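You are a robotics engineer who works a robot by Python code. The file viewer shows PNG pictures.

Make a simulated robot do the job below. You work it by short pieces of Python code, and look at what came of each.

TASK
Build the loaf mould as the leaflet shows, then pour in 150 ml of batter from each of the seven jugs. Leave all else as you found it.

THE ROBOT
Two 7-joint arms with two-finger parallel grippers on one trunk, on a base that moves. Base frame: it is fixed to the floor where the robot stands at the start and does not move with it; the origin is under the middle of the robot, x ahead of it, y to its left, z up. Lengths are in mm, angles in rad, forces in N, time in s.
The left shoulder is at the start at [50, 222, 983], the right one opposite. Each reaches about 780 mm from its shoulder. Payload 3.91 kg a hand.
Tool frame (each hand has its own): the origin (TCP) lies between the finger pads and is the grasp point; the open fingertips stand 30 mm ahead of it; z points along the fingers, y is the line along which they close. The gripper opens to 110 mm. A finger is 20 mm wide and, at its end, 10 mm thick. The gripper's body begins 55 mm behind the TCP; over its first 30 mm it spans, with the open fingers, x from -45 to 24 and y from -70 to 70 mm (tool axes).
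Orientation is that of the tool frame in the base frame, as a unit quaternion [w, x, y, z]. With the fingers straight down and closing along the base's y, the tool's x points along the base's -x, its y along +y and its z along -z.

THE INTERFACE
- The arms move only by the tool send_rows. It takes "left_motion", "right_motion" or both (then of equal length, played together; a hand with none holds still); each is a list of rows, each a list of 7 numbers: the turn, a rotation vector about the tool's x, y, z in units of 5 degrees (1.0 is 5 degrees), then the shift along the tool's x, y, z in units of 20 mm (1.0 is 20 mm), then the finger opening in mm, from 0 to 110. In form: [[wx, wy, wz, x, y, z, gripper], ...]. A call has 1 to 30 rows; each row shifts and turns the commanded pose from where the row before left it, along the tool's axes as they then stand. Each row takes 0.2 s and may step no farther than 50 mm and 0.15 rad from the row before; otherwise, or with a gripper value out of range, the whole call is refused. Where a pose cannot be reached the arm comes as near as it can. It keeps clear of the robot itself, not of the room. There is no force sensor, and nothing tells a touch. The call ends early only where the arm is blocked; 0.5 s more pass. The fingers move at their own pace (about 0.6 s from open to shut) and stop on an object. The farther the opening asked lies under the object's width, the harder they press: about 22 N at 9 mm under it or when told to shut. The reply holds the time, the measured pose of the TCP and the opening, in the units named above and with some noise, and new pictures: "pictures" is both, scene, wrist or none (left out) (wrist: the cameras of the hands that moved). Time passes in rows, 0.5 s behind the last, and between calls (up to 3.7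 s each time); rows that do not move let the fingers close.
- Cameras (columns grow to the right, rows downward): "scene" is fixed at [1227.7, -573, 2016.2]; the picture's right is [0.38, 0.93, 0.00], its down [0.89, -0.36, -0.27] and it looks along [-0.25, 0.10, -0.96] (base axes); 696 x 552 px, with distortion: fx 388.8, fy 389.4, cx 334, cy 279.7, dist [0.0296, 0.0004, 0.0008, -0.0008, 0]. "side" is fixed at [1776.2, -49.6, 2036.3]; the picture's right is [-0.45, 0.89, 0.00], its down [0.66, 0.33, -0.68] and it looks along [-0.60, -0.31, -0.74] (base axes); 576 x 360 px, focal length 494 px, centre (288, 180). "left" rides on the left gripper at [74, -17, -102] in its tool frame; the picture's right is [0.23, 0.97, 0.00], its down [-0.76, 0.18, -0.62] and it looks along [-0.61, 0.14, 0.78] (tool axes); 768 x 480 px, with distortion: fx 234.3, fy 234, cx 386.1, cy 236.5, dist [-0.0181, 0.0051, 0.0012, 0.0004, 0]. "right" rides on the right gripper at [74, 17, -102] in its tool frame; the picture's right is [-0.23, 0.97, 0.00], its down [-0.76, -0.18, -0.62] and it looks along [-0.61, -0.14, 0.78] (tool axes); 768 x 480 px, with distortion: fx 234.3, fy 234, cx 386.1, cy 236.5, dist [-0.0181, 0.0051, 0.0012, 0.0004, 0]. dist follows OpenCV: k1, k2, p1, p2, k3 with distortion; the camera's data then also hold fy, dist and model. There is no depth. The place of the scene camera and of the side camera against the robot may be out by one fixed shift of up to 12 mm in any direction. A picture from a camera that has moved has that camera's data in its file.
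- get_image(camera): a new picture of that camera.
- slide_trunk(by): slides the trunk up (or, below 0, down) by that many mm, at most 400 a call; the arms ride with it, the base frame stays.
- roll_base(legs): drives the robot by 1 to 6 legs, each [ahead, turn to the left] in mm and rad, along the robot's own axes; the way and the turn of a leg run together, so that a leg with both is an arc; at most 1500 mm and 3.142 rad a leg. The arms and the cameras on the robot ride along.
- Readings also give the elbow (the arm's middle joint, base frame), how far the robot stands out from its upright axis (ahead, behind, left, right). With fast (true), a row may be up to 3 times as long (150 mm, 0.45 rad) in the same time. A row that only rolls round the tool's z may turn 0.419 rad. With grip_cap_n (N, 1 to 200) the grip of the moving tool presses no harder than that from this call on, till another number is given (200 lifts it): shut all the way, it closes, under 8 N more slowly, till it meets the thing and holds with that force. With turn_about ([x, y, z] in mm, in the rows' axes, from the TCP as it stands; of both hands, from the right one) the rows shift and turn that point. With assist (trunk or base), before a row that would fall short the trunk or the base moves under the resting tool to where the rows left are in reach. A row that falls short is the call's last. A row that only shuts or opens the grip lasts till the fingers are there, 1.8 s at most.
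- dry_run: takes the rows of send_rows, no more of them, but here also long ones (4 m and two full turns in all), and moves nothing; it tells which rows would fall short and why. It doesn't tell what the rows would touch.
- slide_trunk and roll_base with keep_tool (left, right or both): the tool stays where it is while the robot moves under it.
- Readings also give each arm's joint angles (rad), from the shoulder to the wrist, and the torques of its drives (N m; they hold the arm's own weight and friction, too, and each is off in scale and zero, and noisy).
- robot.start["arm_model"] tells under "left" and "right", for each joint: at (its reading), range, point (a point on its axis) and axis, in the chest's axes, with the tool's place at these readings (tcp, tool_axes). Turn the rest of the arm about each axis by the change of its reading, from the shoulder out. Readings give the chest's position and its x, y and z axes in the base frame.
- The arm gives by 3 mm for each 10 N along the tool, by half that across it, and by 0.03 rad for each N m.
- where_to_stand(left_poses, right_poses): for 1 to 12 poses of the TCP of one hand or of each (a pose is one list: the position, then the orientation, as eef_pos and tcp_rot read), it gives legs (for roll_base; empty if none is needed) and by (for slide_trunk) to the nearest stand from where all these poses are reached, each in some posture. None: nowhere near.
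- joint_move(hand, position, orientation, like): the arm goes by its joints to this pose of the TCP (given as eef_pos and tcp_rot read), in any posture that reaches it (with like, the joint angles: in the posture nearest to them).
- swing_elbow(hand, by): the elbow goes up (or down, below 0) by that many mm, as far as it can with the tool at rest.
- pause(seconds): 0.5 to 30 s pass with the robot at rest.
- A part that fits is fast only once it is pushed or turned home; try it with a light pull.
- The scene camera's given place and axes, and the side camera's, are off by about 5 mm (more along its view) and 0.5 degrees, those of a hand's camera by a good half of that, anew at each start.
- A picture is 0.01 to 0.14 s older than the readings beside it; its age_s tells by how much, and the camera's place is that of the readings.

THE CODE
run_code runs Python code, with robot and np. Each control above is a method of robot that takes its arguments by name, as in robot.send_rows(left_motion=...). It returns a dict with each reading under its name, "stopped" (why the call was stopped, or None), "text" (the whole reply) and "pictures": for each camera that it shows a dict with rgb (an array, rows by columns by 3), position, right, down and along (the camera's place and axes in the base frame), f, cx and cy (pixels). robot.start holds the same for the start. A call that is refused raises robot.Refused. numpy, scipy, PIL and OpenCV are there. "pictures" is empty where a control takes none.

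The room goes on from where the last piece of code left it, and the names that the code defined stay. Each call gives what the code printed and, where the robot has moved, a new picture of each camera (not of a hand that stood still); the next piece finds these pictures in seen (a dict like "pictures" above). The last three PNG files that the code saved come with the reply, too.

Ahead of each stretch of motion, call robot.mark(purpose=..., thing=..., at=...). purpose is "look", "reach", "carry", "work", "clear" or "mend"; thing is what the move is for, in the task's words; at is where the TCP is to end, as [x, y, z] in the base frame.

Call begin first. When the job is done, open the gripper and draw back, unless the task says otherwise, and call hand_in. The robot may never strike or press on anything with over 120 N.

Request:
begin()

```text
The code runs in /workdir/runs/start0.
time: 0.0
left_eef_pos: [398.5, -56.9, 1048.5]
left_tcp_rot: [0.0, 0.0, 1.0, 0.0]
left_gripper_width: 109.9
left_joint angles: [1.993, -0.052, -1.237, 1.134, 1.855, -2.011, 1.323]
left_joint torques: [16.22, 1.8, 5.38, -0.62, -0.01, 0.0, -0.03]
left_elbow: [319.8, 188.3, 1108.4]
right_eef_pos: [351.1, -434.4, 1040.5]
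right_tcp_rot: [0.0, 0.0, 1.0, -0.001]
right_gripper_width: 110.1
right_joint angles: [1.955, -0.209, 1.182, 1.566, 1.157, 2.011, 1.618]
right_joint torques: [12.15, -1.56, -5.24, -1.12, -0.04, -0.04, 0.02]
right_elbow: [321.5, -180.6, 1100.7]
trunk travel left (down, up): [-225.0, 257.0]
robot x, y, heading: [-5.0, 3.1, 0.002]
stands out: [444.0, 293.0, 293.0, 505.0]
chest position: [0.2, -0.4, 982.0]
chest axes: [[1.0, 0.0, 0.0], [0.0, 1.0, 0.0], [0.0, 0.0, 1.0]]
at 0 s; pictures: scene, right, left, side
```

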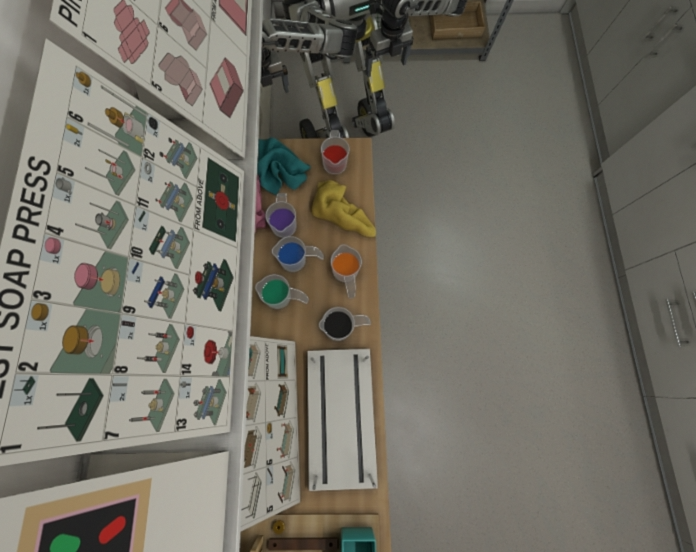

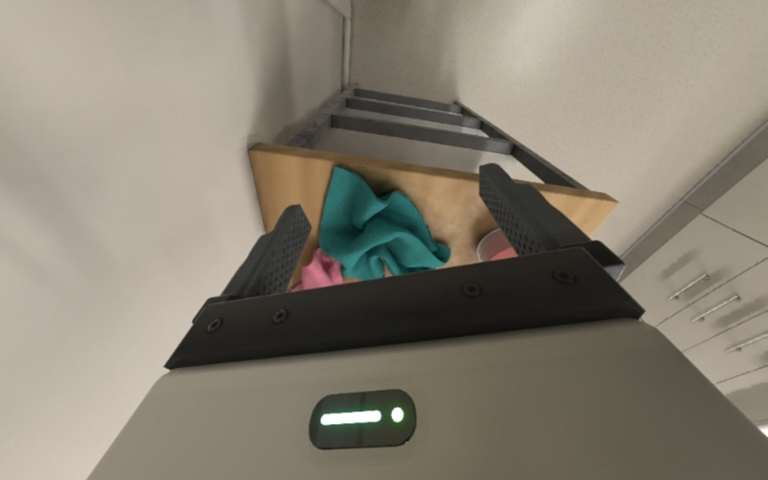

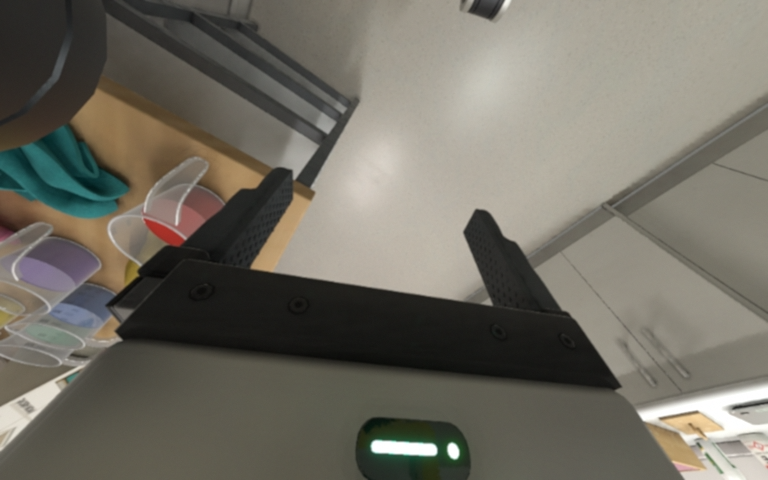

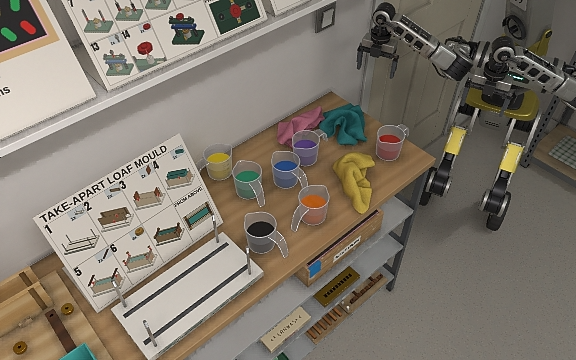

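```python
import pprint
from PIL import Image
s=robot.start
for k,v in s.items():
    if k not in ('pictures','text'): print(k, v)
for k,p in s['pictures'].items():
    print(k,{a:(b if a!='rgb' else b.shape) for a,b in p.items()})
def save(p,name,box=None,sc=1):
    im=Image.fromarray(p['rgb'] if isinstance(p,dict) else p)
    if box: im=im.crop(box)
    im=im.resize((int(im.width*sc),int(im.height*sc)),Image.LANCZOS)
    im.save(name)
save(s['pictures']['side'],'a.png',(0,110,290,360),4)
save(s['pictures']['scene'],'b.png',(220,320,420,552),5)
save(s['pictures']['scene'],'c.png',(220,120,420,352),5)
```

```text
stopped None
time 0.0
left_eef_pos [398.5, -56.9, 1048.5]
left_tcp_rot [0.0, 0.0, 1.0, 0.0]
left_gripper_width 109.9
left_joint angles [1.993, -0.052, -1.237, 1.134, 1.855, -2.011, 1.323]
left_joint torques [16.22, 1.8, 5.38, -0.62, -0.01, 0.0, -0.03]
left_elbow [319.8, 188.3, 1108.4]
right_eef_pos [351.1, -434.4, 1040.5]
right_tcp_rot [0.0, 0.0, 1.0, -0.001]
right_gripper_width 110.1
right_joint angles [1.955, -0.209, 1.182, 1.566, 1.157, 2.011, 1.618]
right_joint torques [12.15, -1.56, -5.24, -1.12, -0.04, -0.04, 0.02]
right_elbow [321.5, -180.6, 1100.7]
trunk travel left (down, up) [-225.0, 257.0]
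robot x, y, heading [-5.0, 3.1, 0.002]
stands out [444.0, 293.0, 293.0, 505.0]
chest position [0.2, -0.4, 982.0]
chest axes [[1.0, 0.0, 0.0], [0.0, 1.0, 0.0], [0.0, 0.0, 1.0]]
arm_model {'left': {'at': [1.99404, -0.05184, -1.23761, 1.13516, 1.85563, -2.0101, 1.32313], 'range': [[-1.15192, 2.96706], [-0.40143, 2.56563], [-2.56563, 2.56563], [0.03491, 2.51327], [-2.86234, 2.86234], [-2.00713, 2.00713], [-3.00197, 3.00197]], 'point': [[50.0, 157.8, 0.0], [50.0, 222.2, 0.0], [131.3, 217.6, 36.6], [317.4, 188.0, 127.6], [355.9, 114.1, 171.9], [399.4, -57.7, 255.2], [399.4, -57.7, 200.2]], 'axis': [[0.0, -1.0, 0.0], [-0.4106, 0.0, 0.9118], [-0.9106, 0.0518, -0.4101], [0.3726, -0.3267, -0.8686], [-0.222, 0.8774, -0.4252], [-0.9694, -0.2453, 0.0], [0.0, 0.0, 1.0]], 'slides': [False, False, False, False, False, False, False], 'tcp': [399.4, -57.7, 65.2], 'tool_axes': [[-1.0, -0.0002, 0.0], [-0.0002, 1.0, 0.0], [0.0, 0.0, -1.0]]}, 'right': {'at': [1.95477, -0.20961, 1.18229, 1.56486, 1.1568, 2.00992, 1.61705], 'range': [[-1.15192, 2.96706], [-0.40143, 2.56563], [-2.56563, 2.56563], [0.03491, 2.51327], [-2.86234, 2.86234], [-2.00713, 2.00713], [-3.00197, 3.00197]], 'point': [[50.0, -157.8, 0.0], [50.0, -222.2, 0.0], [131.0, -203.7, 32.7], [320.6, -178.4, 117.5], [342.6, -257.5, 164.0], [350.9, -434.5, 247.3], [350.8, -434.5, 192.3]], 'axis': [[0.0, -1.0, 0.0], [0.3746, 0.0, -0.9272], [0.9069, 0.2081, 0.3664], [0.4198, -0.3705, -0.8286], [0.042, -0.904, 0.4255], [0.9989, 0.0463, -0.0002], [-0.0001, -0.0003, -1.0]], 'slides': [False, False, False, False, False, False, False], 'tcp': [350.8, -434.6, 57.3], 'tool_axes': [[-1.0, 0.0, 0.0001], [0.0, 1.0, -0.0003], [-0.0001, -0.0003, -1.0]]}}
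scene {'position': array([1227.7, -573. , 2016.2]), 'right': array([0.3776, 0.926 , 0.    ]), 'down': array([ 0.8925, -0.3639, -0.2666]), 'along': array([-0.2468,  0.1007, -0.9638]), 'f': 388.8, 'cx': 334.0, 'cy': 279.7, 'fy': 389.4, 'dist': array([ 0.0296,  0.0004,  0.0008, -0.0008,  0.    ]), 'model': 'radial', 'age_s': 0.118, 'rgb': (552, 696, 3)}
right {'position': array([ 278.3, -418.5, 1141.5]), 'right': array([2.277e-01, 9.738e-01, 6.000e-04]), 'down': array([ 0.7617, -0.1785,  0.623 ]), 'along': array([ 0.6067, -0.1413, -0.7823]), 'f': 234.3, 'cx': 386.1, 'cy': 236.5, 'fy': 234.0, 'dist': array([-0.0181,  0.0051,  0.0012,  0.0004,  0.    ]), 'model': 'radial', 'age_s': 0.114, 'rgb': (480, 768, 3)}
left {'position': array([ 325.8,  -76.1, 1150.9]), 'right': array([-2.276e-01,  9.737e-01, -2.000e-04]), 'down': array([0.7619, 0.1782, 0.6227]), 'along': array([ 0.6064,  0.1416, -0.7824]), 'f': 234.3, 'cx': 386.1, 'cy': 236.5, 'fy': 234.0, 'dist': array([-0.0181,  0.0051,  0.0012,  0.0004,  0.    ]), 'model': 'radial', 'age_s': 0.1, 'rgb': (480, 768, 3)}
side {'position': array([1776.2,  -49.6, 2036.3]), 'right': array([-0.4525,  0.8918,  0.    ]), 'down': array([ 0.6578,  0.3338, -0.6752]), 'along': array([-0.6021, -0.3055, -0.7377]), 'f': 494.5, 'cx': 288.0, 'cy': 180.0, 'age_s': 0.112, 'rgb': (360, 576, 3)}
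at 0 s; pictures: a.png, b.png, c.png
```

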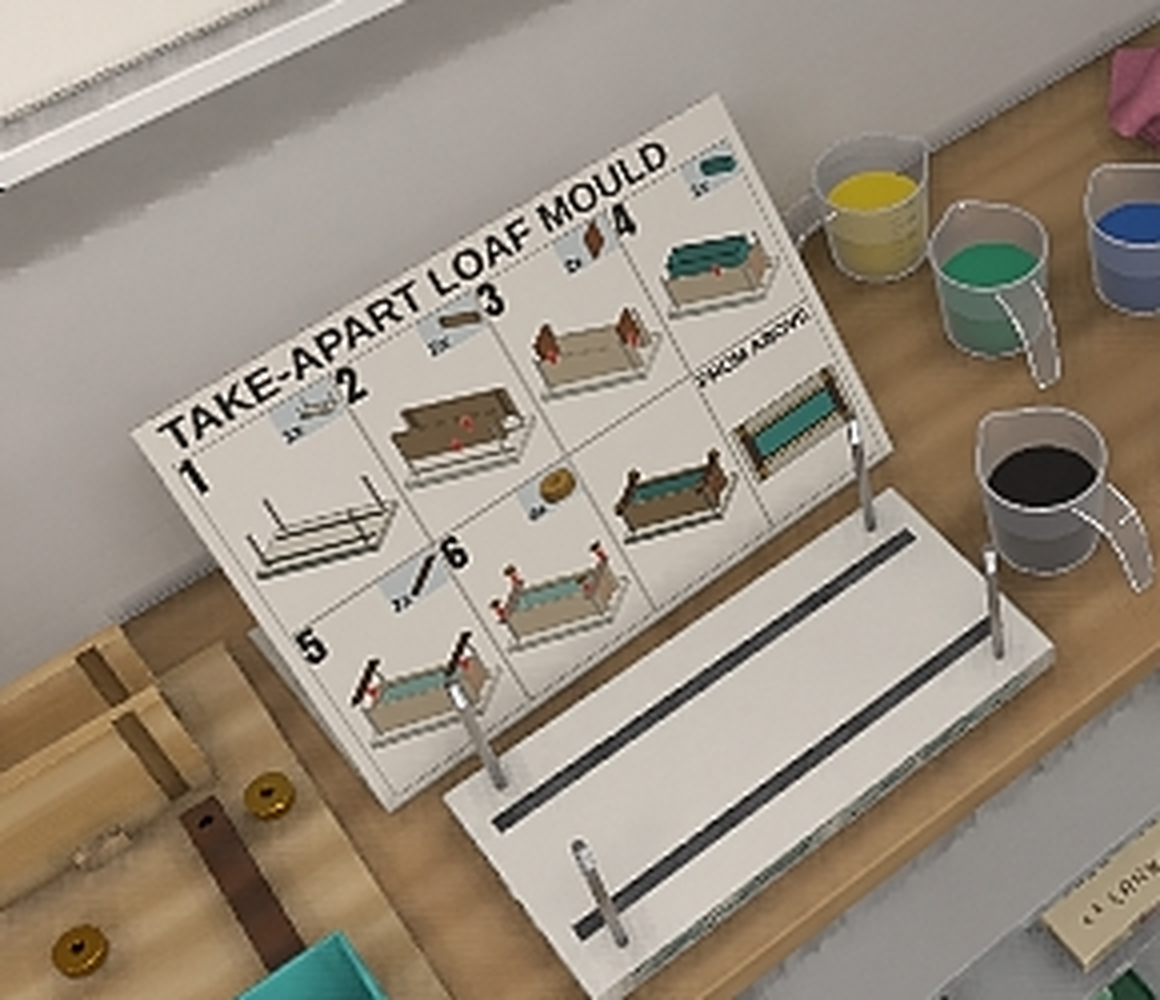

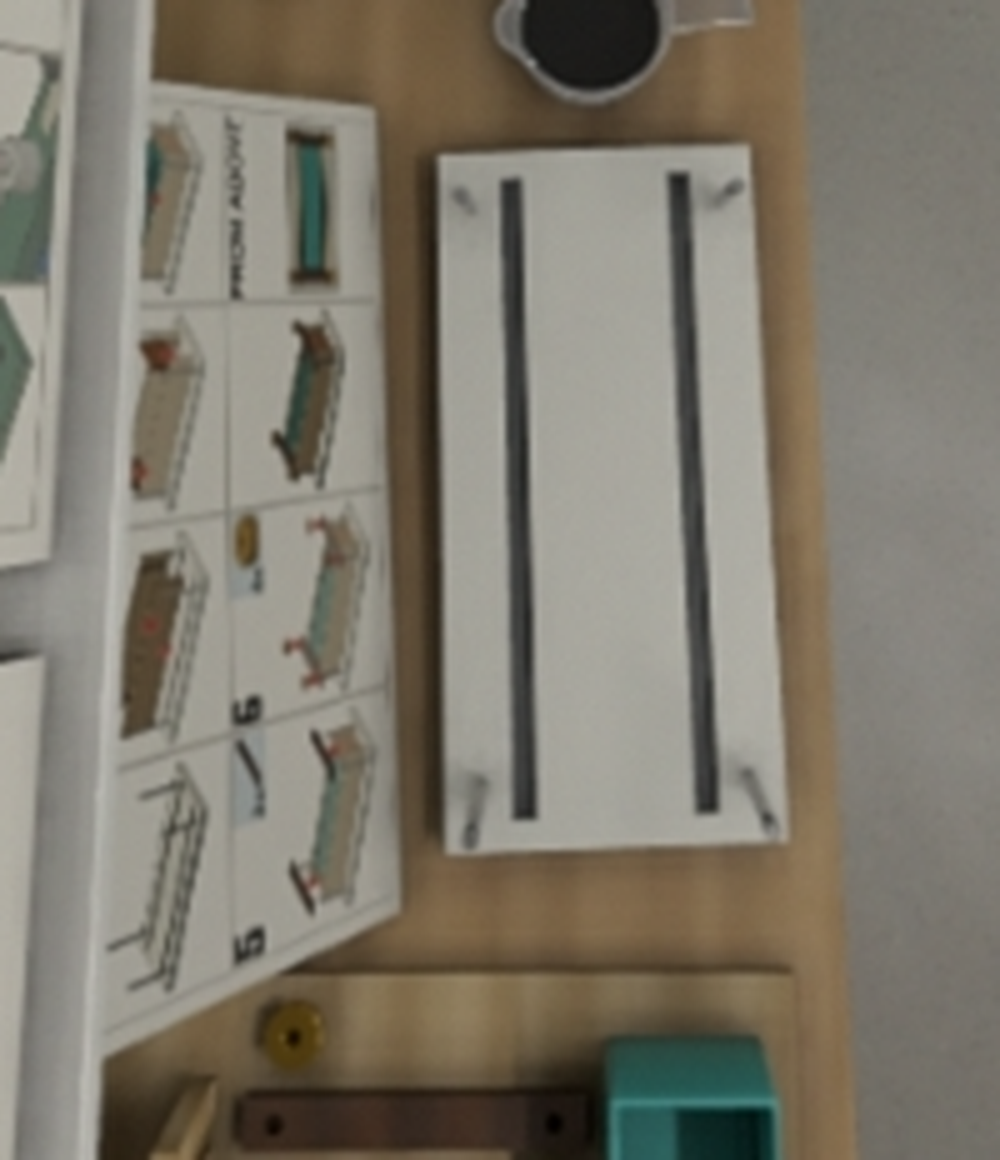

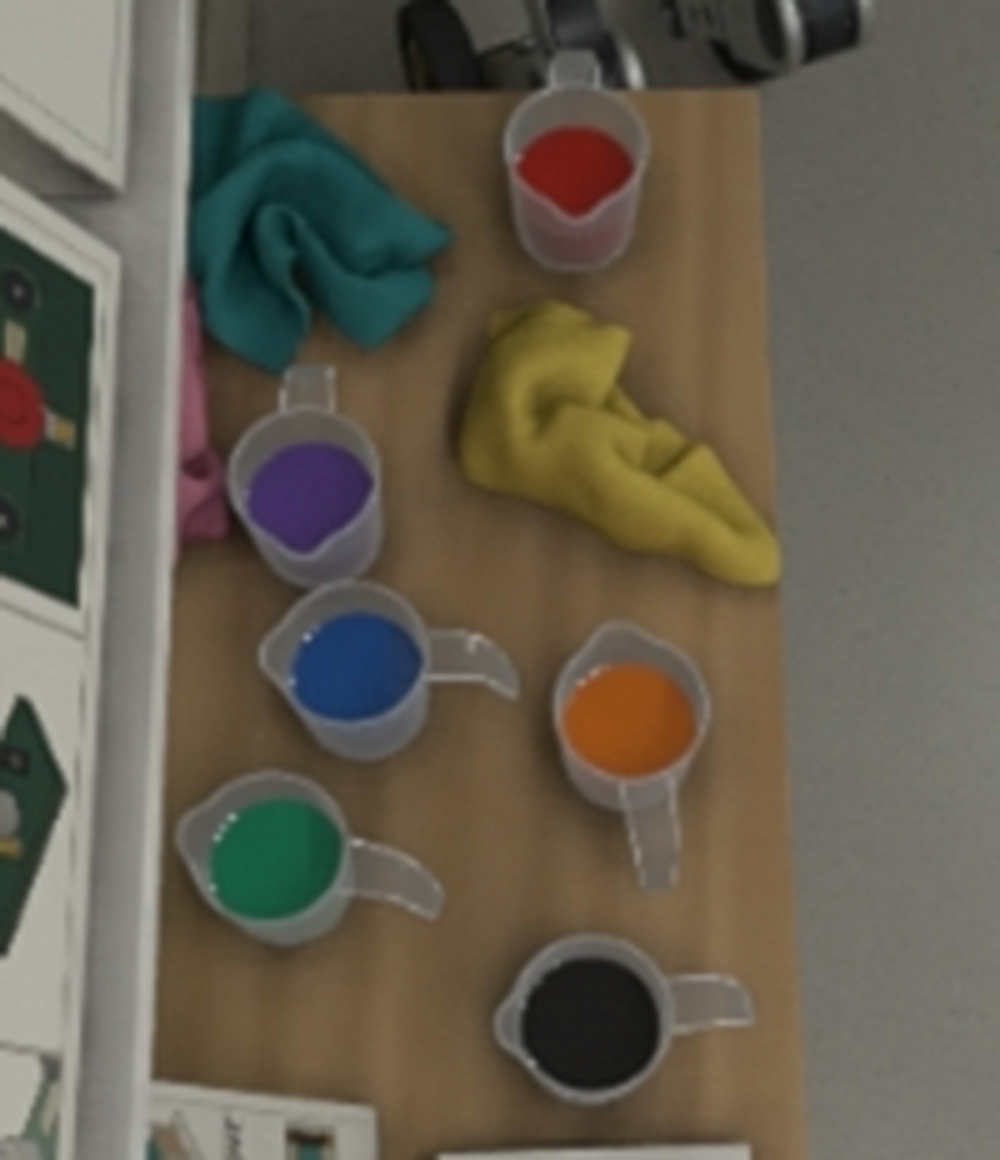

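```python
import cv2
from scipy.spatial.transform import Rotation as Rot
from PIL import ImageDraw
np.set_printoptions(precision=1,suppress=True,linewidth=160)
def K_(p): return np.array([[p['f'],0,p['cx']],[0,p.get('fy',p['f']),p['cy']],[0,0,1.]])
def D_(p): return np.array(p.get('dist',np.zeros(5)),float)
def RC(p):
    M=np.array([p['right'],p['down'],p['along']],float).T
    U,_,Vt=np.linalg.svd(M); return U@Vt
def ray(p,uv):
    n=cv2.undistortPoints(np.array([[uv]],float),K_(p),D_(p))[0,0]
    d=RC(p)@np.array([n[0],n[1],1.]); return d/np.linalg.norm(d)
def onz(p,uv,z):
    d=ray(p,uv);o=np.array(p['position'],float); return o+d*(z-o[2])/d[2]
def proj(p,X):
    X=np.atleast_2d(np.array(X,float)); Xc=(X-p['position'])@RC(p)
    uv,_=cv2.projectPoints(Xc,np.zeros(3),np.zeros(3),K_(p),D_(p)); return uv[:,0]
def tri(*obs):
    A=np.zeros((3,3));b=np.zeros(3)
    for p,uv in obs:
        d=ray(p,uv);M=np.eye(3)-np.outer(d,d);A+=M;b+=M@p['position']
    X=np.linalg.solve(A,b)
    return X,[round(float(np.linalg.norm(np.cross(X-p['position'],ray(p,uv)))),1) for p,uv in obs]
def stack(cam,n=8):
    ps=[robot.get_image(camera=cam)['pictures'][cam] for i in range(n)]
    p=dict(ps[-1]); p['rgb']=np.mean([q['rgb'].astype(float) for q in ps],0).round().astype(np.uint8)
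    return p
SC0=stack('scene');SD0=stack('side')
def grid(p,name,box,sc,step=10,pts=None):
    im=Image.fromarray(p['rgb']).crop(box); im=im.resize((int(im.width*sc),int(im.height*sc)),Image.BICUBIC)
    d=ImageDraw.Draw(im)
    for x in range(-(-box[0]//step)*step,box[2],step):
        X=(x+.5-box[0])*sc; d.line([(X,0),(X,8)],fill='yellow'); d.text((X+2,8),str(x),fill='yellow')
    for y in range(-(-box[1]//step)*step,box[3],step):
        Y=(y+.5-box[1])*sc; d.line([(0,Y),(8,Y)],fill='yellow'); d.text((10,Y-4),str(y),fill='yellow')
    if pts is not None:
        for u,v in pts:
            X=(u+.5-box[0])*sc;Y=(v+.5-box[1])*sc; d.ellipse([X-2,Y-2,X+2,Y+2],outline='red')
    im.save(name)
def cu(box,sc,x,y): return (box[0]+x/sc-.5, box[1]+y/sc-.5)
bs=(0,110,290,360); bb=(220,320,420,552); bc=(220,120,420,352)
pairs={'base far-x/back':(cu(bb,5,446,855),cu(bs,4,443,797)),'base near/back':(cu(bb,5,438,155),cu(bs,4,891,488)),'base near/front':(cu(bb,5,750,145),cu(bs,4,1055,648)),
'base far/front':(cu(bb,5,788,843),cu(bs,4,595,998)),'nut':(cu(bb,5,293,1037),cu(bs,4,269,793)),'hole':(cu(bb,5,274,1125),cu(bs,4,207,821)),
'bench corner':(cu(bc,5,760,90),(436,158)),
'post far front top':(cu(bb,5,772,826),cu(bs,4,579,846)),'post near front top':(cu(bb,5,735,186),cu(bs,4,990,549)),'post near back top':(cu(bb,5,460,193),cu(bs,4,854,424)),'post far back top':(cu(bb,5,471,840),cu(bs,4,455,686)),
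'black':(cu(bc,5,590,1022),cu(bs,4,1043,477)),'green':(cu(bc,5,276,858),cu(bs,4,988,266)),'red':(cu(bc,5,576,172),(389,140))}
for k,(a,b) in pairs.items(): print(k,*tri((SC0,a),(SD0,b)))
save(SD0,'a.png',None,2.5)
save(SD0,'b.png',(30,130,230,320),6)
save(SC0,'c.png',None,2)
print(robot.get_image(camera='side')['text'])
```

```text
base far-x/back [1438.8 -729.5  885.5] [0.8, 0.8]
base near/back [1103.  -604.8  885.8] [1.3, 1.3]
base near/front [1165.1 -436.3  882.6] [1.5, 1.5]
base far/front [1500.5 -562.1  886.1] [1.3, 1.3]
nut [1486.2 -831.2  883.8] [0.5, 0.5]
hole [1518.5 -852.9  883. ] [0.6, 0.6]
bench corner [ 511.6 -140.8  864.1] [4.8, 4.8]
post far front top [1463.  -568.5 1007.8] [0.4, 0.4]
post near front top [1187.4 -466.1 1007.8] [2.2, 2.2]
post near back top [1138.1 -598.  1003.4] [1.1, 1.1]
post far back top [1414.8 -699.7 1007. ] [0.8, 0.8]
black [1070.1 -497.1  924.3] [2.1, 2.1]
green [ 915.7 -629.5  928.9] [0.9, 0.9]
red [ 559.1 -296.6  921.2] [3.1, 3.1]
taken
at 0 s; pictures: a.png, b.png, c.png
```

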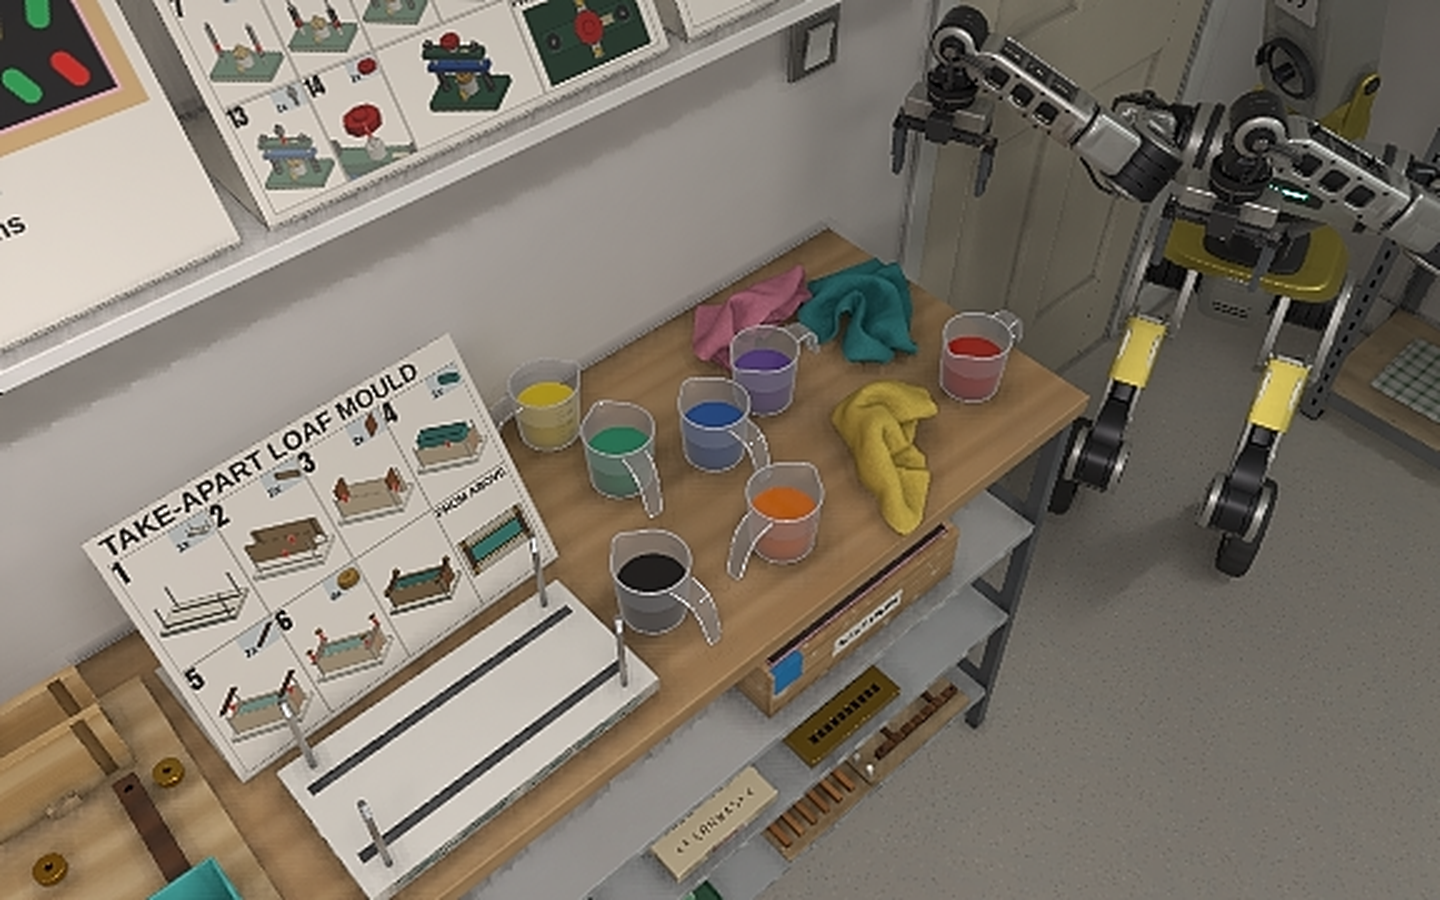

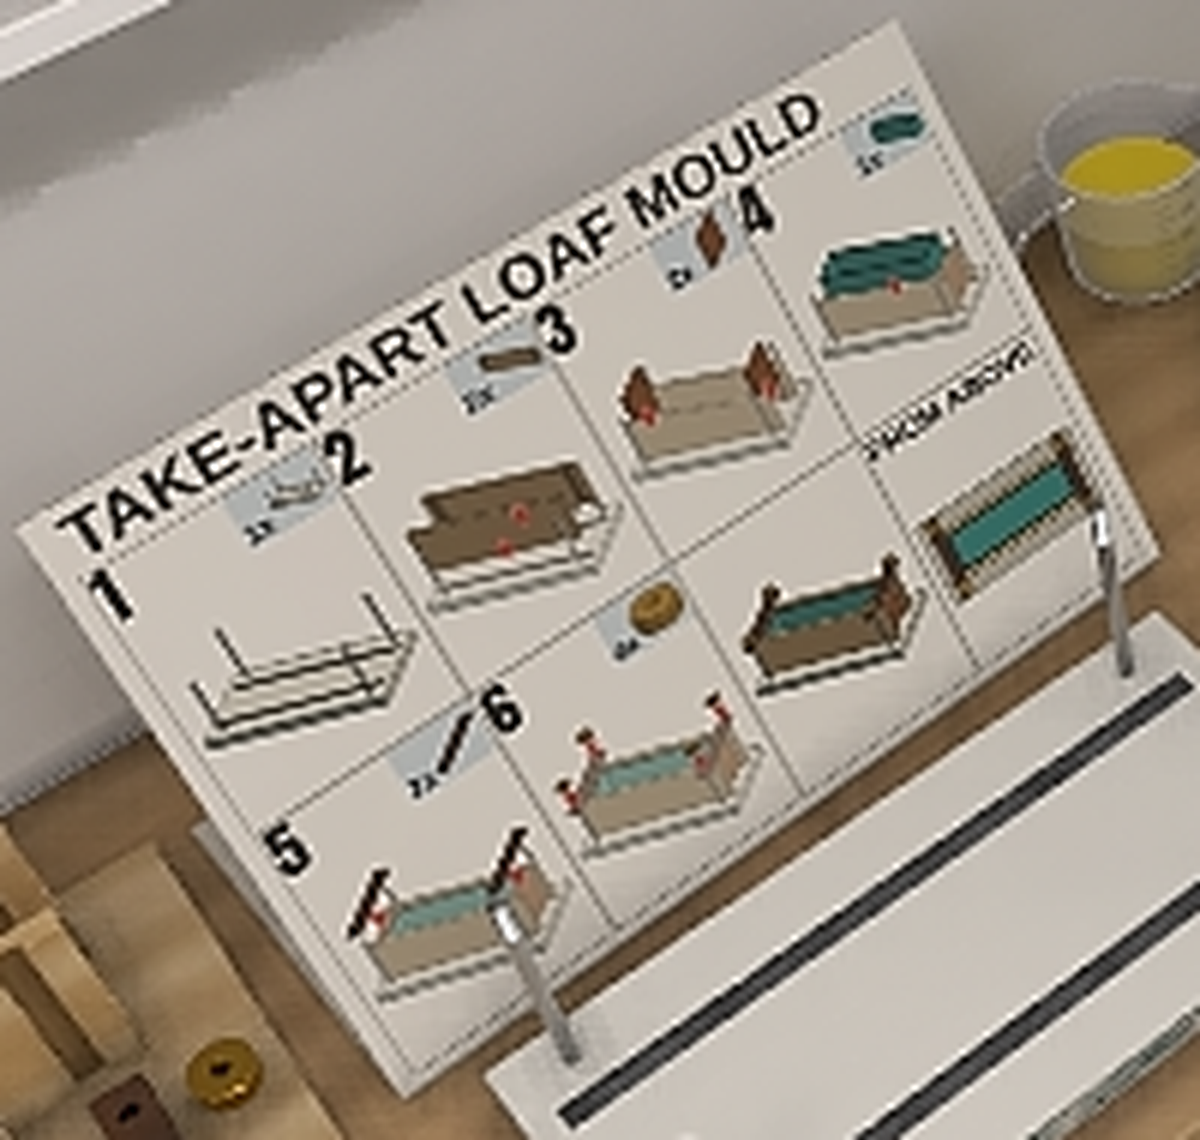

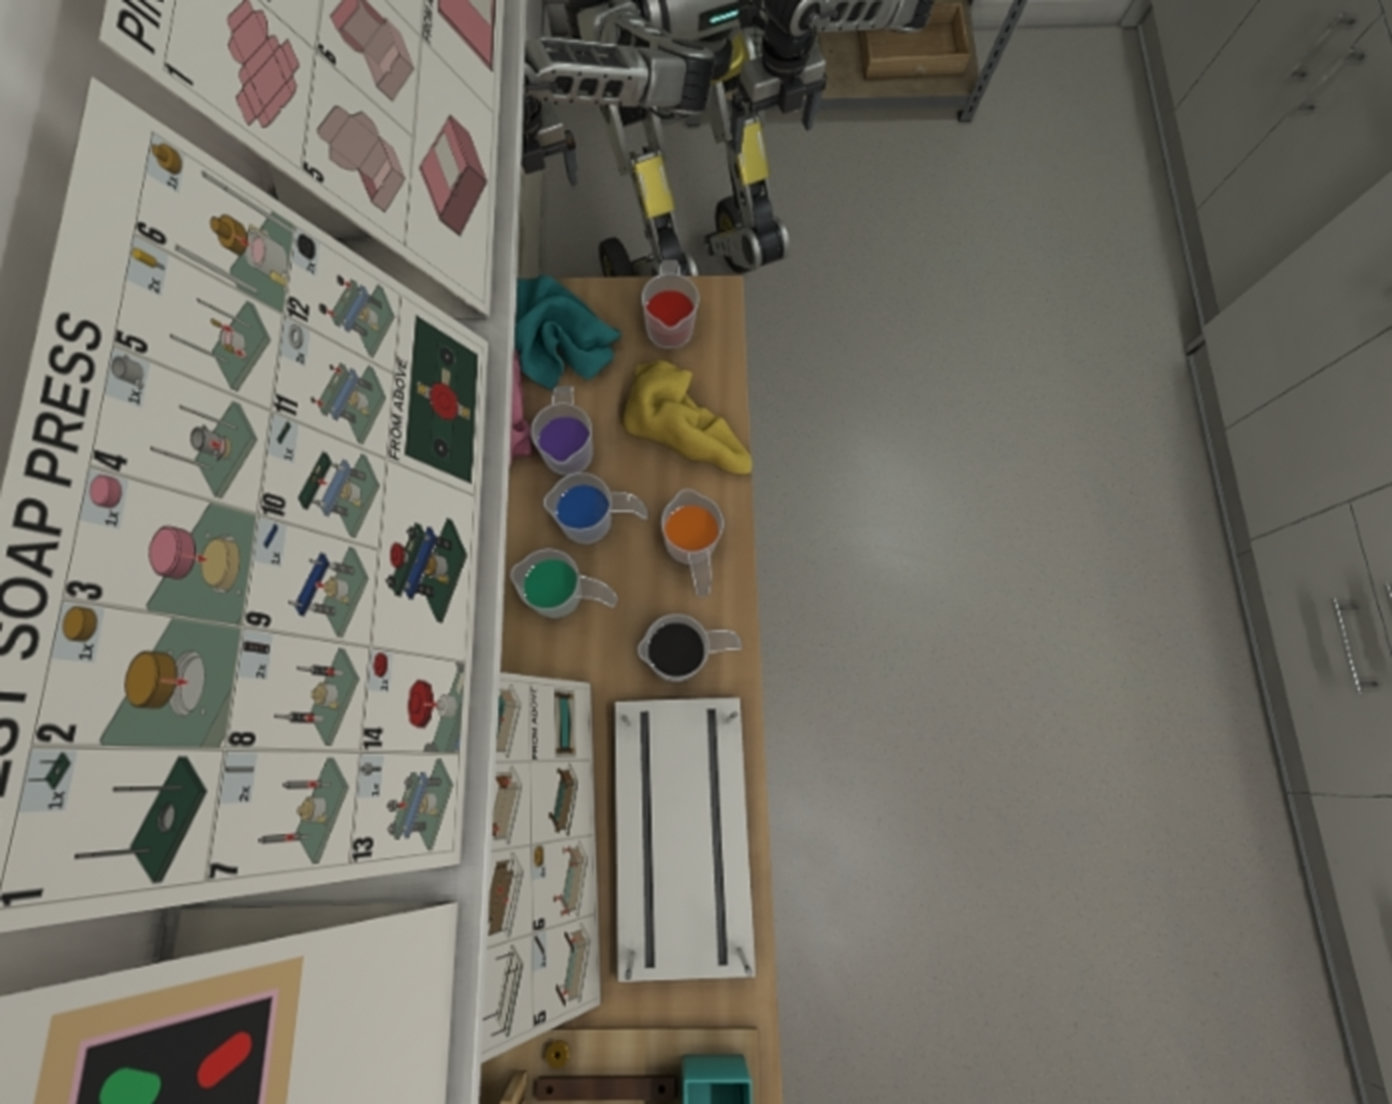

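```python
ZT=865.
def line(p,uvs,z): return np.array([onz(p,uv,z) for uv in uvs])
fe=line(SC0,[cu(bc,5,760,90),cu(bc,5,803,1100),cu(bb,5,857,1150)],ZT);print(fe)
dd=fe[2]-fe[0];print(np.degrees(np.arctan2(dd[1],dd[0])))
c4=np.array([tri((SC0,a),(SD0,b))[0] for k,(a,b) in list(pairs.items())[:4]])
O=c4.mean(0);O[2]=0
e=(c4[0]-c4[1]+c4[3]-c4[2]);e[2]=0;e/=np.linalg.norm(e);print(O,np.degrees(np.arctan2(e[1],e[0])))
EY=e;EZ=np.array([0,0,1.]);EX=np.cross(EY,EZ)
RB=np.array([EX,EY,EZ]).T
def B(X): return (np.array(X,float)-O)@RB
def W(X): return np.array(X,float)@RB.T+O
HB=np.arctan2(EX[1],EX[0]);print('heading',HB)
print('front edge',B(fe))
print('wall',B(line(SD0,[(828/2.5,228/2.5),(590/2.5,370/2.5),(100/2.5,655/2.5)],ZT)))
print('cabinet floor',B(line(SC0,[(1122/2,28/2),(1190/2,350/2),(1350/2,1100/2)],0)))
print('rack',B(line(SC0,[(966/2,120/2),(1050/2,28/2)],0)))
print('robot',B([0,0,0]),B(s['left_eef_pos']),B(s['right_eef_pos']))
print('cams',B(SC0['position']),B(SD0['position']))
def top(p,name,xr,yr,z,res=1.,step=50,pts=None):
    # image: right = -Y, up = +X  (as the robot sees it)
    ys=np.arange(yr[1],yr[0],-res);xs=np.arange(xr[1],xr[0],-res)
    YY,XX=np.meshgrid(ys,xs);P=W(np.stack([XX,YY,np.full_like(XX,z)],-1).reshape(-1,3))
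    Xc=(P-p['position'])@RC(p); x=Xc[:,0]/Xc[:,2];y=Xc[:,1]/Xc[:,2];k=D_(p);r2=x*x+y*y
    f=1+k[0]*r2+k[1]*r2*r2;xd=x*f+2*k[2]*x*y+k[3]*(r2+2*x*x);yd=y*f+k[2]*(r2+2*y*y)+2*k[3]*x*y
    K=K_(p);u=K[0,0]*xd+K[0,2];v=K[1,1]*yd+K[1,2];u[Xc[:,2]<=0]=-10
    im=cv2.remap(p['rgb'],u.reshape(XX.shape).astype('f4'),v.reshape(XX.shape).astype('f4'),cv2.INTER_CUBIC)
    im=Image.fromarray(im);d=ImageDraw.Draw(im)
    for y in np.arange(np.ceil(yr[0]/step)*step,yr[1],step):
        U=(yr[1]-y)/res; d.line([(U,0),(U,8)],fill='yellow');d.text((U+2,8),'%d'%y,fill='yellow')
        for x in np.arange(np.ceil(xr[0]/step)*step,xr[1],step):
            V=(xr[1]-x)/res; d.line([(U-2,V),(U+2,V)],fill='cyan');d.line([(U,V-2),(U,V+2)],fill='cyan')
    for x in np.arange(np.ceil(xr[0]/step)*step,xr[1],step):
        V=(xr[1]-x)/res; d.text((2,V-4),'%d'%x,fill='yellow')
    if pts is not None:
        for q in pts:
            U=(yr[1]-q[1])/res;V=(xr[1]-q[0])/res;d.ellipse([U-3,V-3,U+3,V+3],outline='red')
    if name: im.save(name)
    return im
top(SC0,'a.png',(-200,450),(-900,500),ZT,1.)
top(SD0,'b.png',(-200,450),(-900,500),ZT,1.)
# shelf front edge: intersect the two view planes
def plane(p,a,b):
    n=np.cross(ray(p,a),ray(p,b));return n/np.linalg.norm(n)
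def lineint(p1,a,b,p2,c,d):
    n=plane(p2,c,d);out=[]
    for uv in (a,b):
        r=ray(p1,uv);t=n@(p2['position']-p1['position'])/(n@r);out.append(B(p1['position']+t*r))
    return np.array(out)
print('shelf',lineint(SC0,(518/2,10/2),(480/2,1090/2),SD0,(0,392/2.5),(835/2.5,4/2.5)))
print('leaflet',[B(tri((SC0,a),(SD0,b))[0]) for a,b in [(cu(bb,5,401,912),cu(bs,4,393,812)),(cu(bb,5,375,105),cu(bs,4,894,449))]])
```

```text
[[ 516.6 -145.   865. ]
 [1153.  -395.9  865. ]
 [1646.1 -586.8  865. ]]
-21.361074312796795
[1301.9 -583.2    0. ] -20.464079659914393
heading -1.9279618952508042
front edge [[-136.  -888.9  865. ]
 [-123.4 -205.   865. ]
 [-117.   323.8  865. ]]
wall [[ 350.9 -903.7  865. ]
 [ 352.1 -438.   865. ]
 [ 363.2  250.3  865. ]]
cabinet floor [[-1522.2 -2366.6     0. ]
 [-1514.5 -1207.6     0. ]
 [-1460.4   640.6     0. ]]
rack [[ -980.5 -2033.3     0. ]
 [-1293.5 -2378.9     0. ]]
robot [  -91.2 -1423.6     0. ] [ -177.2 -1030.3  1048.5] [ 193.  -942.8 1040.5]
cams [  16.4  -73.  2016.2] [-665.8  257.9 2036.3]
shelf [[ 144.6 -821.5 1397.9]
 [ 148.8  125.  1407.7]]
leaflet [array([113.7, 208.1, 867.9]), array([ 127.9, -209.7,  868.5])]
at 0 s; pictures: a.png, b.png
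```

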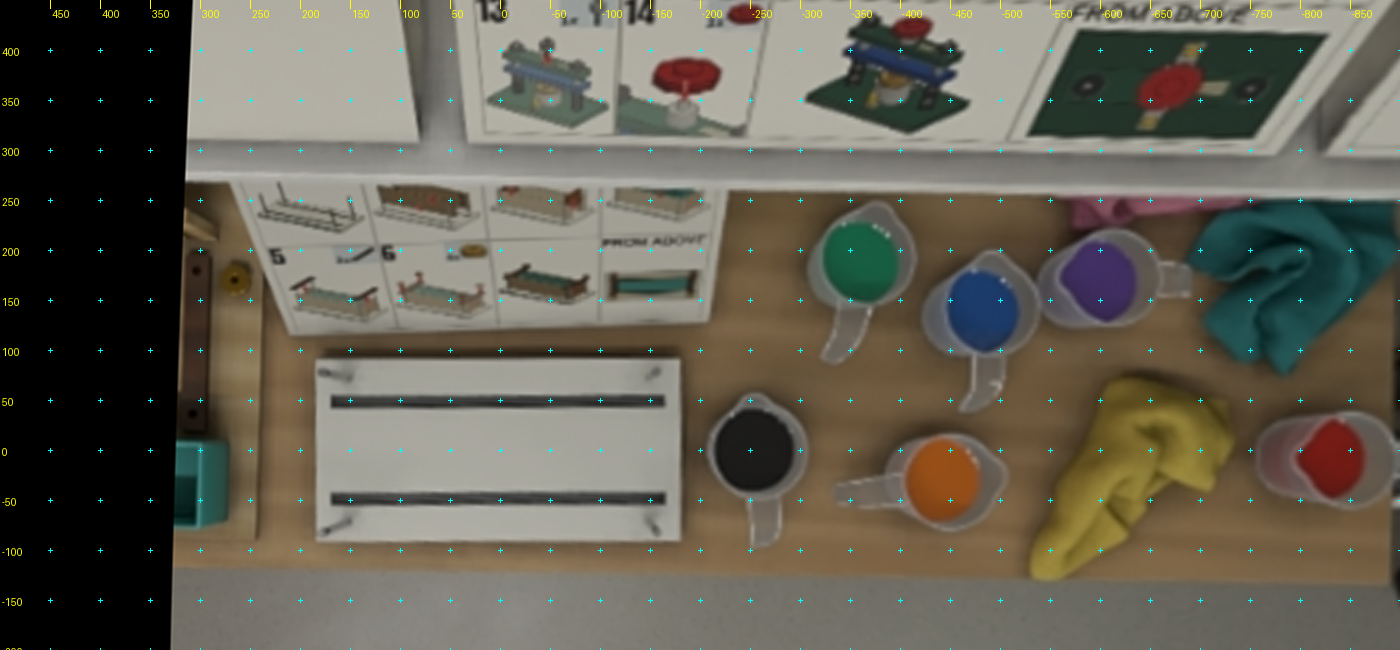

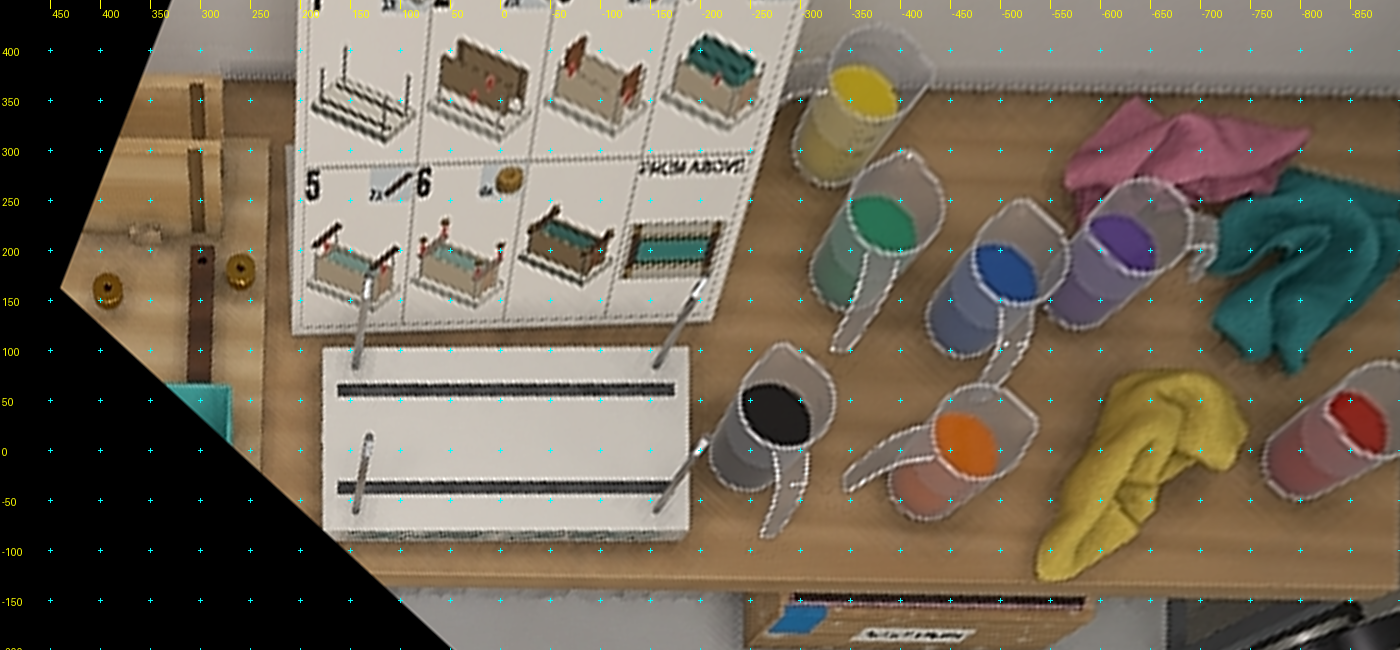

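```python
from scipy.optimize import least_squares
from scipy.spatial.transform import Slerp
AM=robot.start['arm_model']
def rv(v): return Rot.from_rotvec(v).as_matrix()
def fk(h,q):
    m=AM[h];R=np.eye(3);t=np.zeros(3);P=[]
    for i in range(7):
        a=np.array(m['axis'][i]);a=a/np.linalg.norm(a);p=np.array(m['point'][i])
        P.append(R@p+t)
        th=q[i]-m['at'][i];Kx=np.array([[0,-a[2],a[1]],[a[2],0,-a[0]],[-a[1],a[0],0]])
        Ri=np.eye(3)+np.sin(th)*Kx+(1-np.cos(th))*Kx@Kx
        t=t+R@(p-Ri@p);R=R@Ri
    return R@np.array(m['tcp'])+t, R@np.array(m['tool_axes']).T, np.array(P)
for h in('left','right'):
    p,R,P=fk(h,np.zeros(7));print(h,p,R.round(2).tolist());print(P)
def q2R(q): return Rot.from_quat([q[1],q[2],q[3],q[0]]).as_matrix()
def R2q(R): x=Rot.from_matrix(R).as_quat();return [float(x[3]),float(x[0]),float(x[1]),float(x[2])]
def ik(h,p,R,q0,w=0.02):
    lo,hi=np.array(AM[h]['range']).T
    def f(q):
        a,b,_=fk(h,q);return np.r_[(a-p),200*Rot.from_matrix(R.T@b).as_rotvec(),w*(q-q0)]
    r=least_squares(f,np.clip(q0,lo+1e-3,hi-1e-3),bounds=(lo,hi),max_nfev=60)
    return r.x,np.linalg.norm(r.fun[:6])
RD=np.diag([-1.,1,-1])
def Rz(a): return rv([0,0,np.radians(a)])
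def Ry(a): return rv([0,np.radians(a),0])
def Rx(a): return rv([np.radians(a),0,0])
def ori(yaw=0,tilt=0,roll=0): # tilt: fingers lean toward the yawed +X
    return Rz(yaw)@Ry(-tilt)@RD@Rz(roll)
np.set_printoptions(precision=2)
for h,sg in(('left',1),('right',-1)):
    q,e=ik(h,np.array([430,sg*260,60.]),ori(0,25),np.array(AM[h]['at']));print(h,q,e,fk(h,q)[2][3])
    q,e=ik(h,np.array([430,sg*260,60.]),ori(0,25),np.array([1,.8,-sg*1.,1.5,0,-sg*1.,0]));print(h,q,e,fk(h,q)[2][3])
grid(SC0,'a.png',(305,130,365,190),14,5)
grid(SD0,'b.png',(365,115,425,175),14,5)
print(robot.dry_run(right_motion=[[0,1,0,0,1,0,110]]*3)['text'])
```

```text
left [  49.9  222.3 -775.6] [[-1.0, -0.0, 0.0], [-0.0, 1.0, 0.0], [-0.0, 0.0, -1.0]]
[[  50.   157.8    0. ]
 [  50.   222.2    0. ]
 [  50.   222.2  -89.3]
 [  69.9  222.3 -297.6]
 [  49.9  222.3 -389.8]
 [  49.9  222.3 -585.6]
 [  49.9  222.3 -640.6]]
right [  50.  -222.3 -775.6] [[-1.0, 0.0, 0.0], [0.0, 1.0, -0.0], [-0.0, -0.0, -1.0]]
[[  50.  -157.8    0. ]
 [  50.  -222.2    0. ]
 [  50.  -222.3  -89.3]
 [  69.9 -222.2 -297.6]
 [  49.9 -222.2 -389.8]
 [  50.  -222.3 -585.6]
 [  50.  -222.2 -640.6]]
left [ 1.9   0.97 -1.15  1.87  1.61 -1.91  0.89] 2.0459808692048014e-05 [220.55 457.77  66.12]
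left [ 1.75  0.92 -0.95  1.87  1.54 -2.01  0.89] 6.296609122442477e-06 [237.1  449.85  46.05]
right [ 2.1  -0.4   1.44  1.45  1.48  2.01  2.08] 89.27928235835634 [ 291.19 -124.21  145.51]
right [ 0.86 -0.04 -0.06  2.17  2.86  2.01 -3.  ] 160.40686541061277 [ 287.78 -208.2  -179.47]
every row is in reach
at 0 s; pictures: scene, side, a.png, b.png
```

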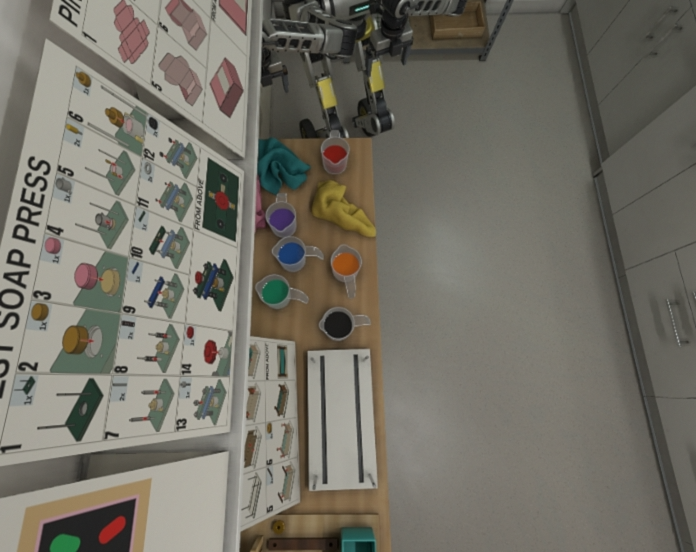

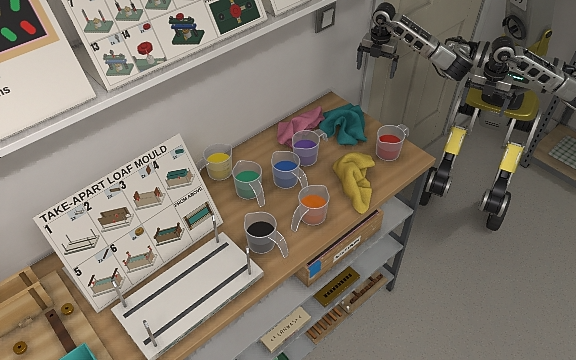

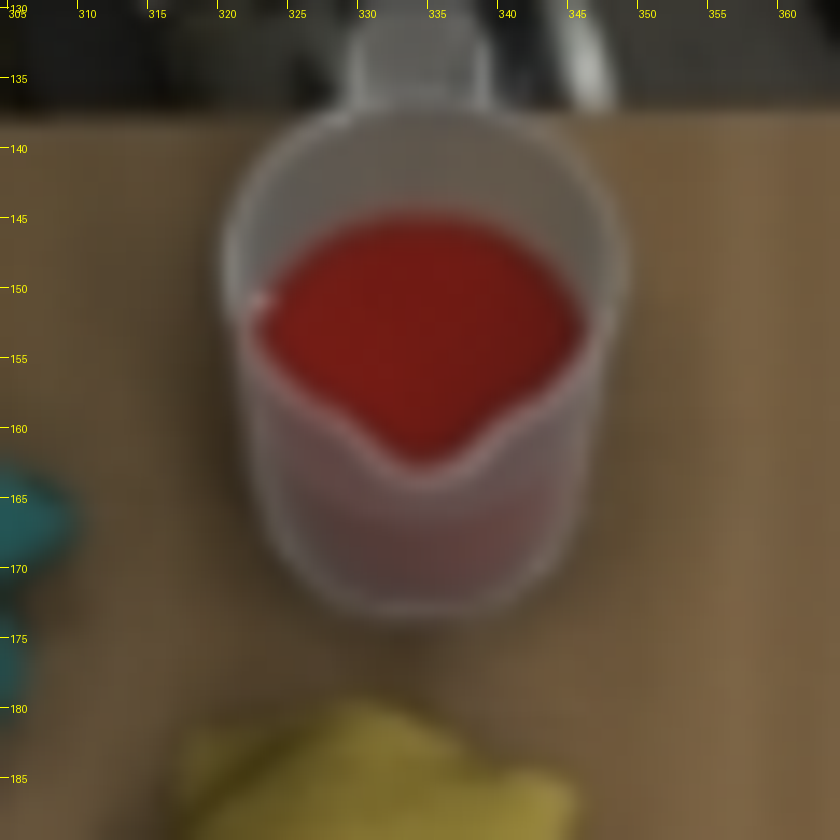

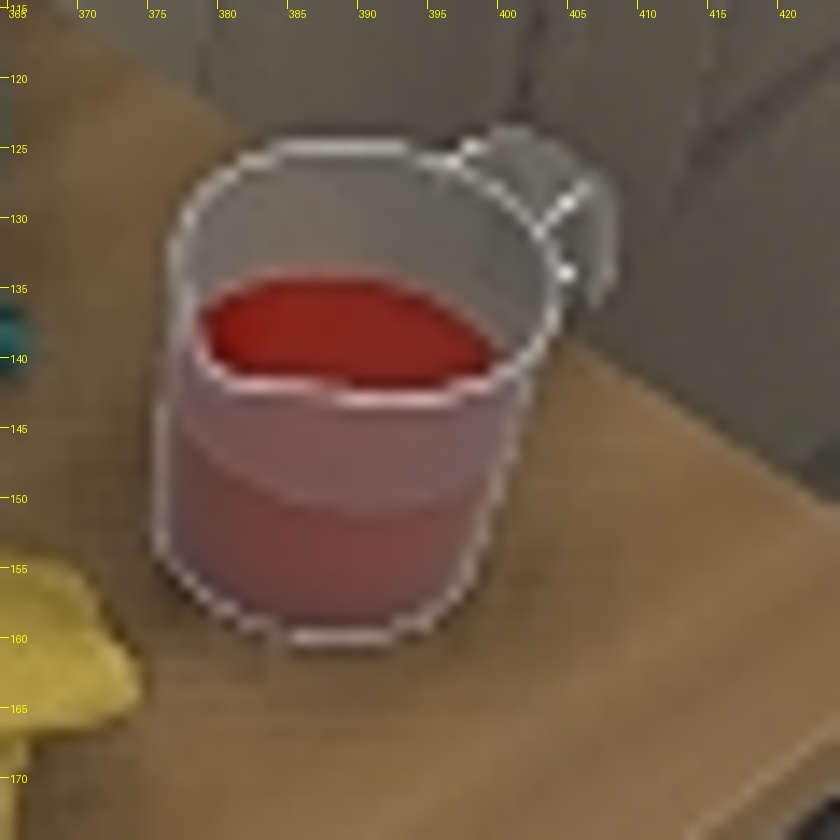

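```python
print(B(tri((SC0,(334.7,149)),(SD0,(390.5,134)))[0]),B(tri((SC0,(334.7,163)),(SD0,(380,141.5)))[0]))
AX={}
for h in('left','right'):
    _,R0,_=fk(h,np.zeros(7));ax=[]
    for i in range(7):
        q=np.zeros(7);q[i]=.5;_,R1,_=fk(h,q);ax.append(np.round(Rot.from_matrix(R1@R0.T).as_rotvec()/.5))
    AX[h]=np.array(ax);print(h,AX[h].tolist())
LO,HI=np.array(AM['left']['range']).T
def ikall(h,p,R,n=72):
    # p,R in chest axes. returns list of (q, elbow, margin)
    a=AX[h];S=np.array([50,222.2 if h=='left' else -222.2,0]);w=p-190*R[:,2]-S;d=np.linalg.norm(w)
    u=np.array([20,0,-297.6]);f=np.array([-20,0,-288.]);lu,lf=np.linalg.norm(u),np.linalg.norm(f)
    c=(d*d-lu*lu-lf*lf)/(2*lu*lf)
    if abs(c)>1: return []
    q4=np.arccos(c)+np.arctan2(20,297.6)+np.arctan2(20,288.)
    R4=rv(a[3]*q4);w0=u+R4@f
    k=np.cross(w0,w);Ra=rv(k/np.linalg.norm(k)*np.arctan2(np.linalg.norm(k),w0@w))
    Rs=Rot.from_rotvec(np.outer(np.linspace(0,2*np.pi,n,endpoint=False),w/d))*Rot.from_matrix(Ra)
    e1=Rs.as_euler('YXZ')
    Rw=(Rs*Rot.from_matrix(R4)).inv()*Rot.from_matrix(R@RD.T)
    mid='X' if abs(a[5][0])>.5 else 'Y'
    e2=Rw.as_euler('Z'+mid+'Z');el=Rs.apply(u)+S;out=[]
    sg=np.array([x.sum() for x in a]);wrap=lambda x:(x+np.pi)%(2*np.pi)-np.pi
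    for i in range(n):
        for s1 in (e1[i],np.array([e1[i][0]+np.pi,np.pi-e1[i][1],e1[i][2]+np.pi])):
            for s2 in (e2[i],np.array([e2[i][0]+np.pi,-e2[i][1],e2[i][2]+np.pi])):
                q=wrap(np.r_[s1,q4*sg[3],s2]*sg);m=min((q-LO).min(),(HI-q).min())
                if m>0: out.append((q,el[i],m))
    return out
def best(h,p,R,like=None):
    o=ikall(h,np.array(p,float),R)
    if like is not None: o=[x for x in o if x[0][5]*like[5]>0 or abs(like[5])<.2]
    return max(o,key=lambda x:x[2]) if o else None
for h,sg in(('left',1),('right',-1)):
  for p,t in (([430,sg*260,60.],25),([430,sg*260,0.],25),([450,sg*260,-100.],20),([450,sg*260,-250.],0)):
    o=best(h,p,ori(0,t),AM[h]['at']);print(h,p,o, None if o is None else fk(h,o[0])[0])
```

```text
[  -8.91 -796.97  947.  ] [  -7.09 -748.42  943.93]
left [[0.0, -1.0, 0.0], [1.0, -0.0, -0.0], [0.0, -0.0, 1.0], [0.0, -1.0, -0.0], [0.0, 0.0, 1.0], [0.0, -1.0, -0.0], [-0.0, -0.0, 1.0]]
right [[-0.0, -1.0, 0.0], [-1.0, -0.0, 0.0], [-0.0, 0.0, -1.0], [-0.0, -1.0, -0.0], [0.0, 0.0, -1.0], [0.0, -1.0, -0.0], [0.0, -0.0, -1.0]]
left [430, 260, 60.0] (array([ 2.47,  0.99, -1.87,  1.87,  1.83, -1.59,  0.84]), array([166.04, 460.92, 136.06]), np.float64(0.42128883138425643)) [429.98 260.    60.  ]
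left [430, 260, 0.0] (array([ 2.36,  1.07, -1.9 ,  2.01,  1.72, -1.49,  0.91]), array([166.64, 474.12, 109.07]), np.float64(0.5029170381453905)) [429.97 259.99  -0.  ]
left [450, 260, -100.0] (array([ 1.89,  1.09, -1.67,  2.02,  1.5 , -1.46,  0.93]), array([197.65, 477.23,  46.13]), np.float64(0.496404752749807)) [449.96 259.99 -99.98]
left [450, 260, -250.0] (array([ 1.68,  0.92, -1.91,  1.75,  1.59, -1.31,  0.81]), array([244.01, 448.33,  13.78]), np.float64(0.6575933678252426)) [ 449.98  260.   -249.98]
right [430, -260, 60.0] (array([ 2.47,  0.99, -1.87,  1.87, -1.31,  1.59, -2.3 ]), array([ 166.04, -460.92,  136.06]), np.float64(0.4212888313842562)) [ 429.94 -260.11   59.85]
right [430, -260, 0.0] (array([ 2.36,  1.07, -1.9 ,  2.01, -1.42,  1.49, -2.23]), array([ 166.64, -474.12,  109.07]), np.float64(0.5029170381453905)) [ 429.93 -260.1    -0.15]
right [450, -260, -100.0] (array([ 2.18,  1.05, -2.03,  2.02, -1.55,  1.31, -2.21]), array([ 188.9 , -471.72,   86.11]), np.float64(0.496404752749807)) [ 449.9  -260.1  -100.12]
right [450, -260, -250.0] (array([ 1.68,  0.92, -1.91,  1.75, -1.55,  1.31, -2.33]), array([ 244.01, -448.33,   13.78]), np.float64(0.6575933678252412)) [ 449.86 -260.11 -250.07]
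at 0 s; pictures: none, as the robot has not moved
```

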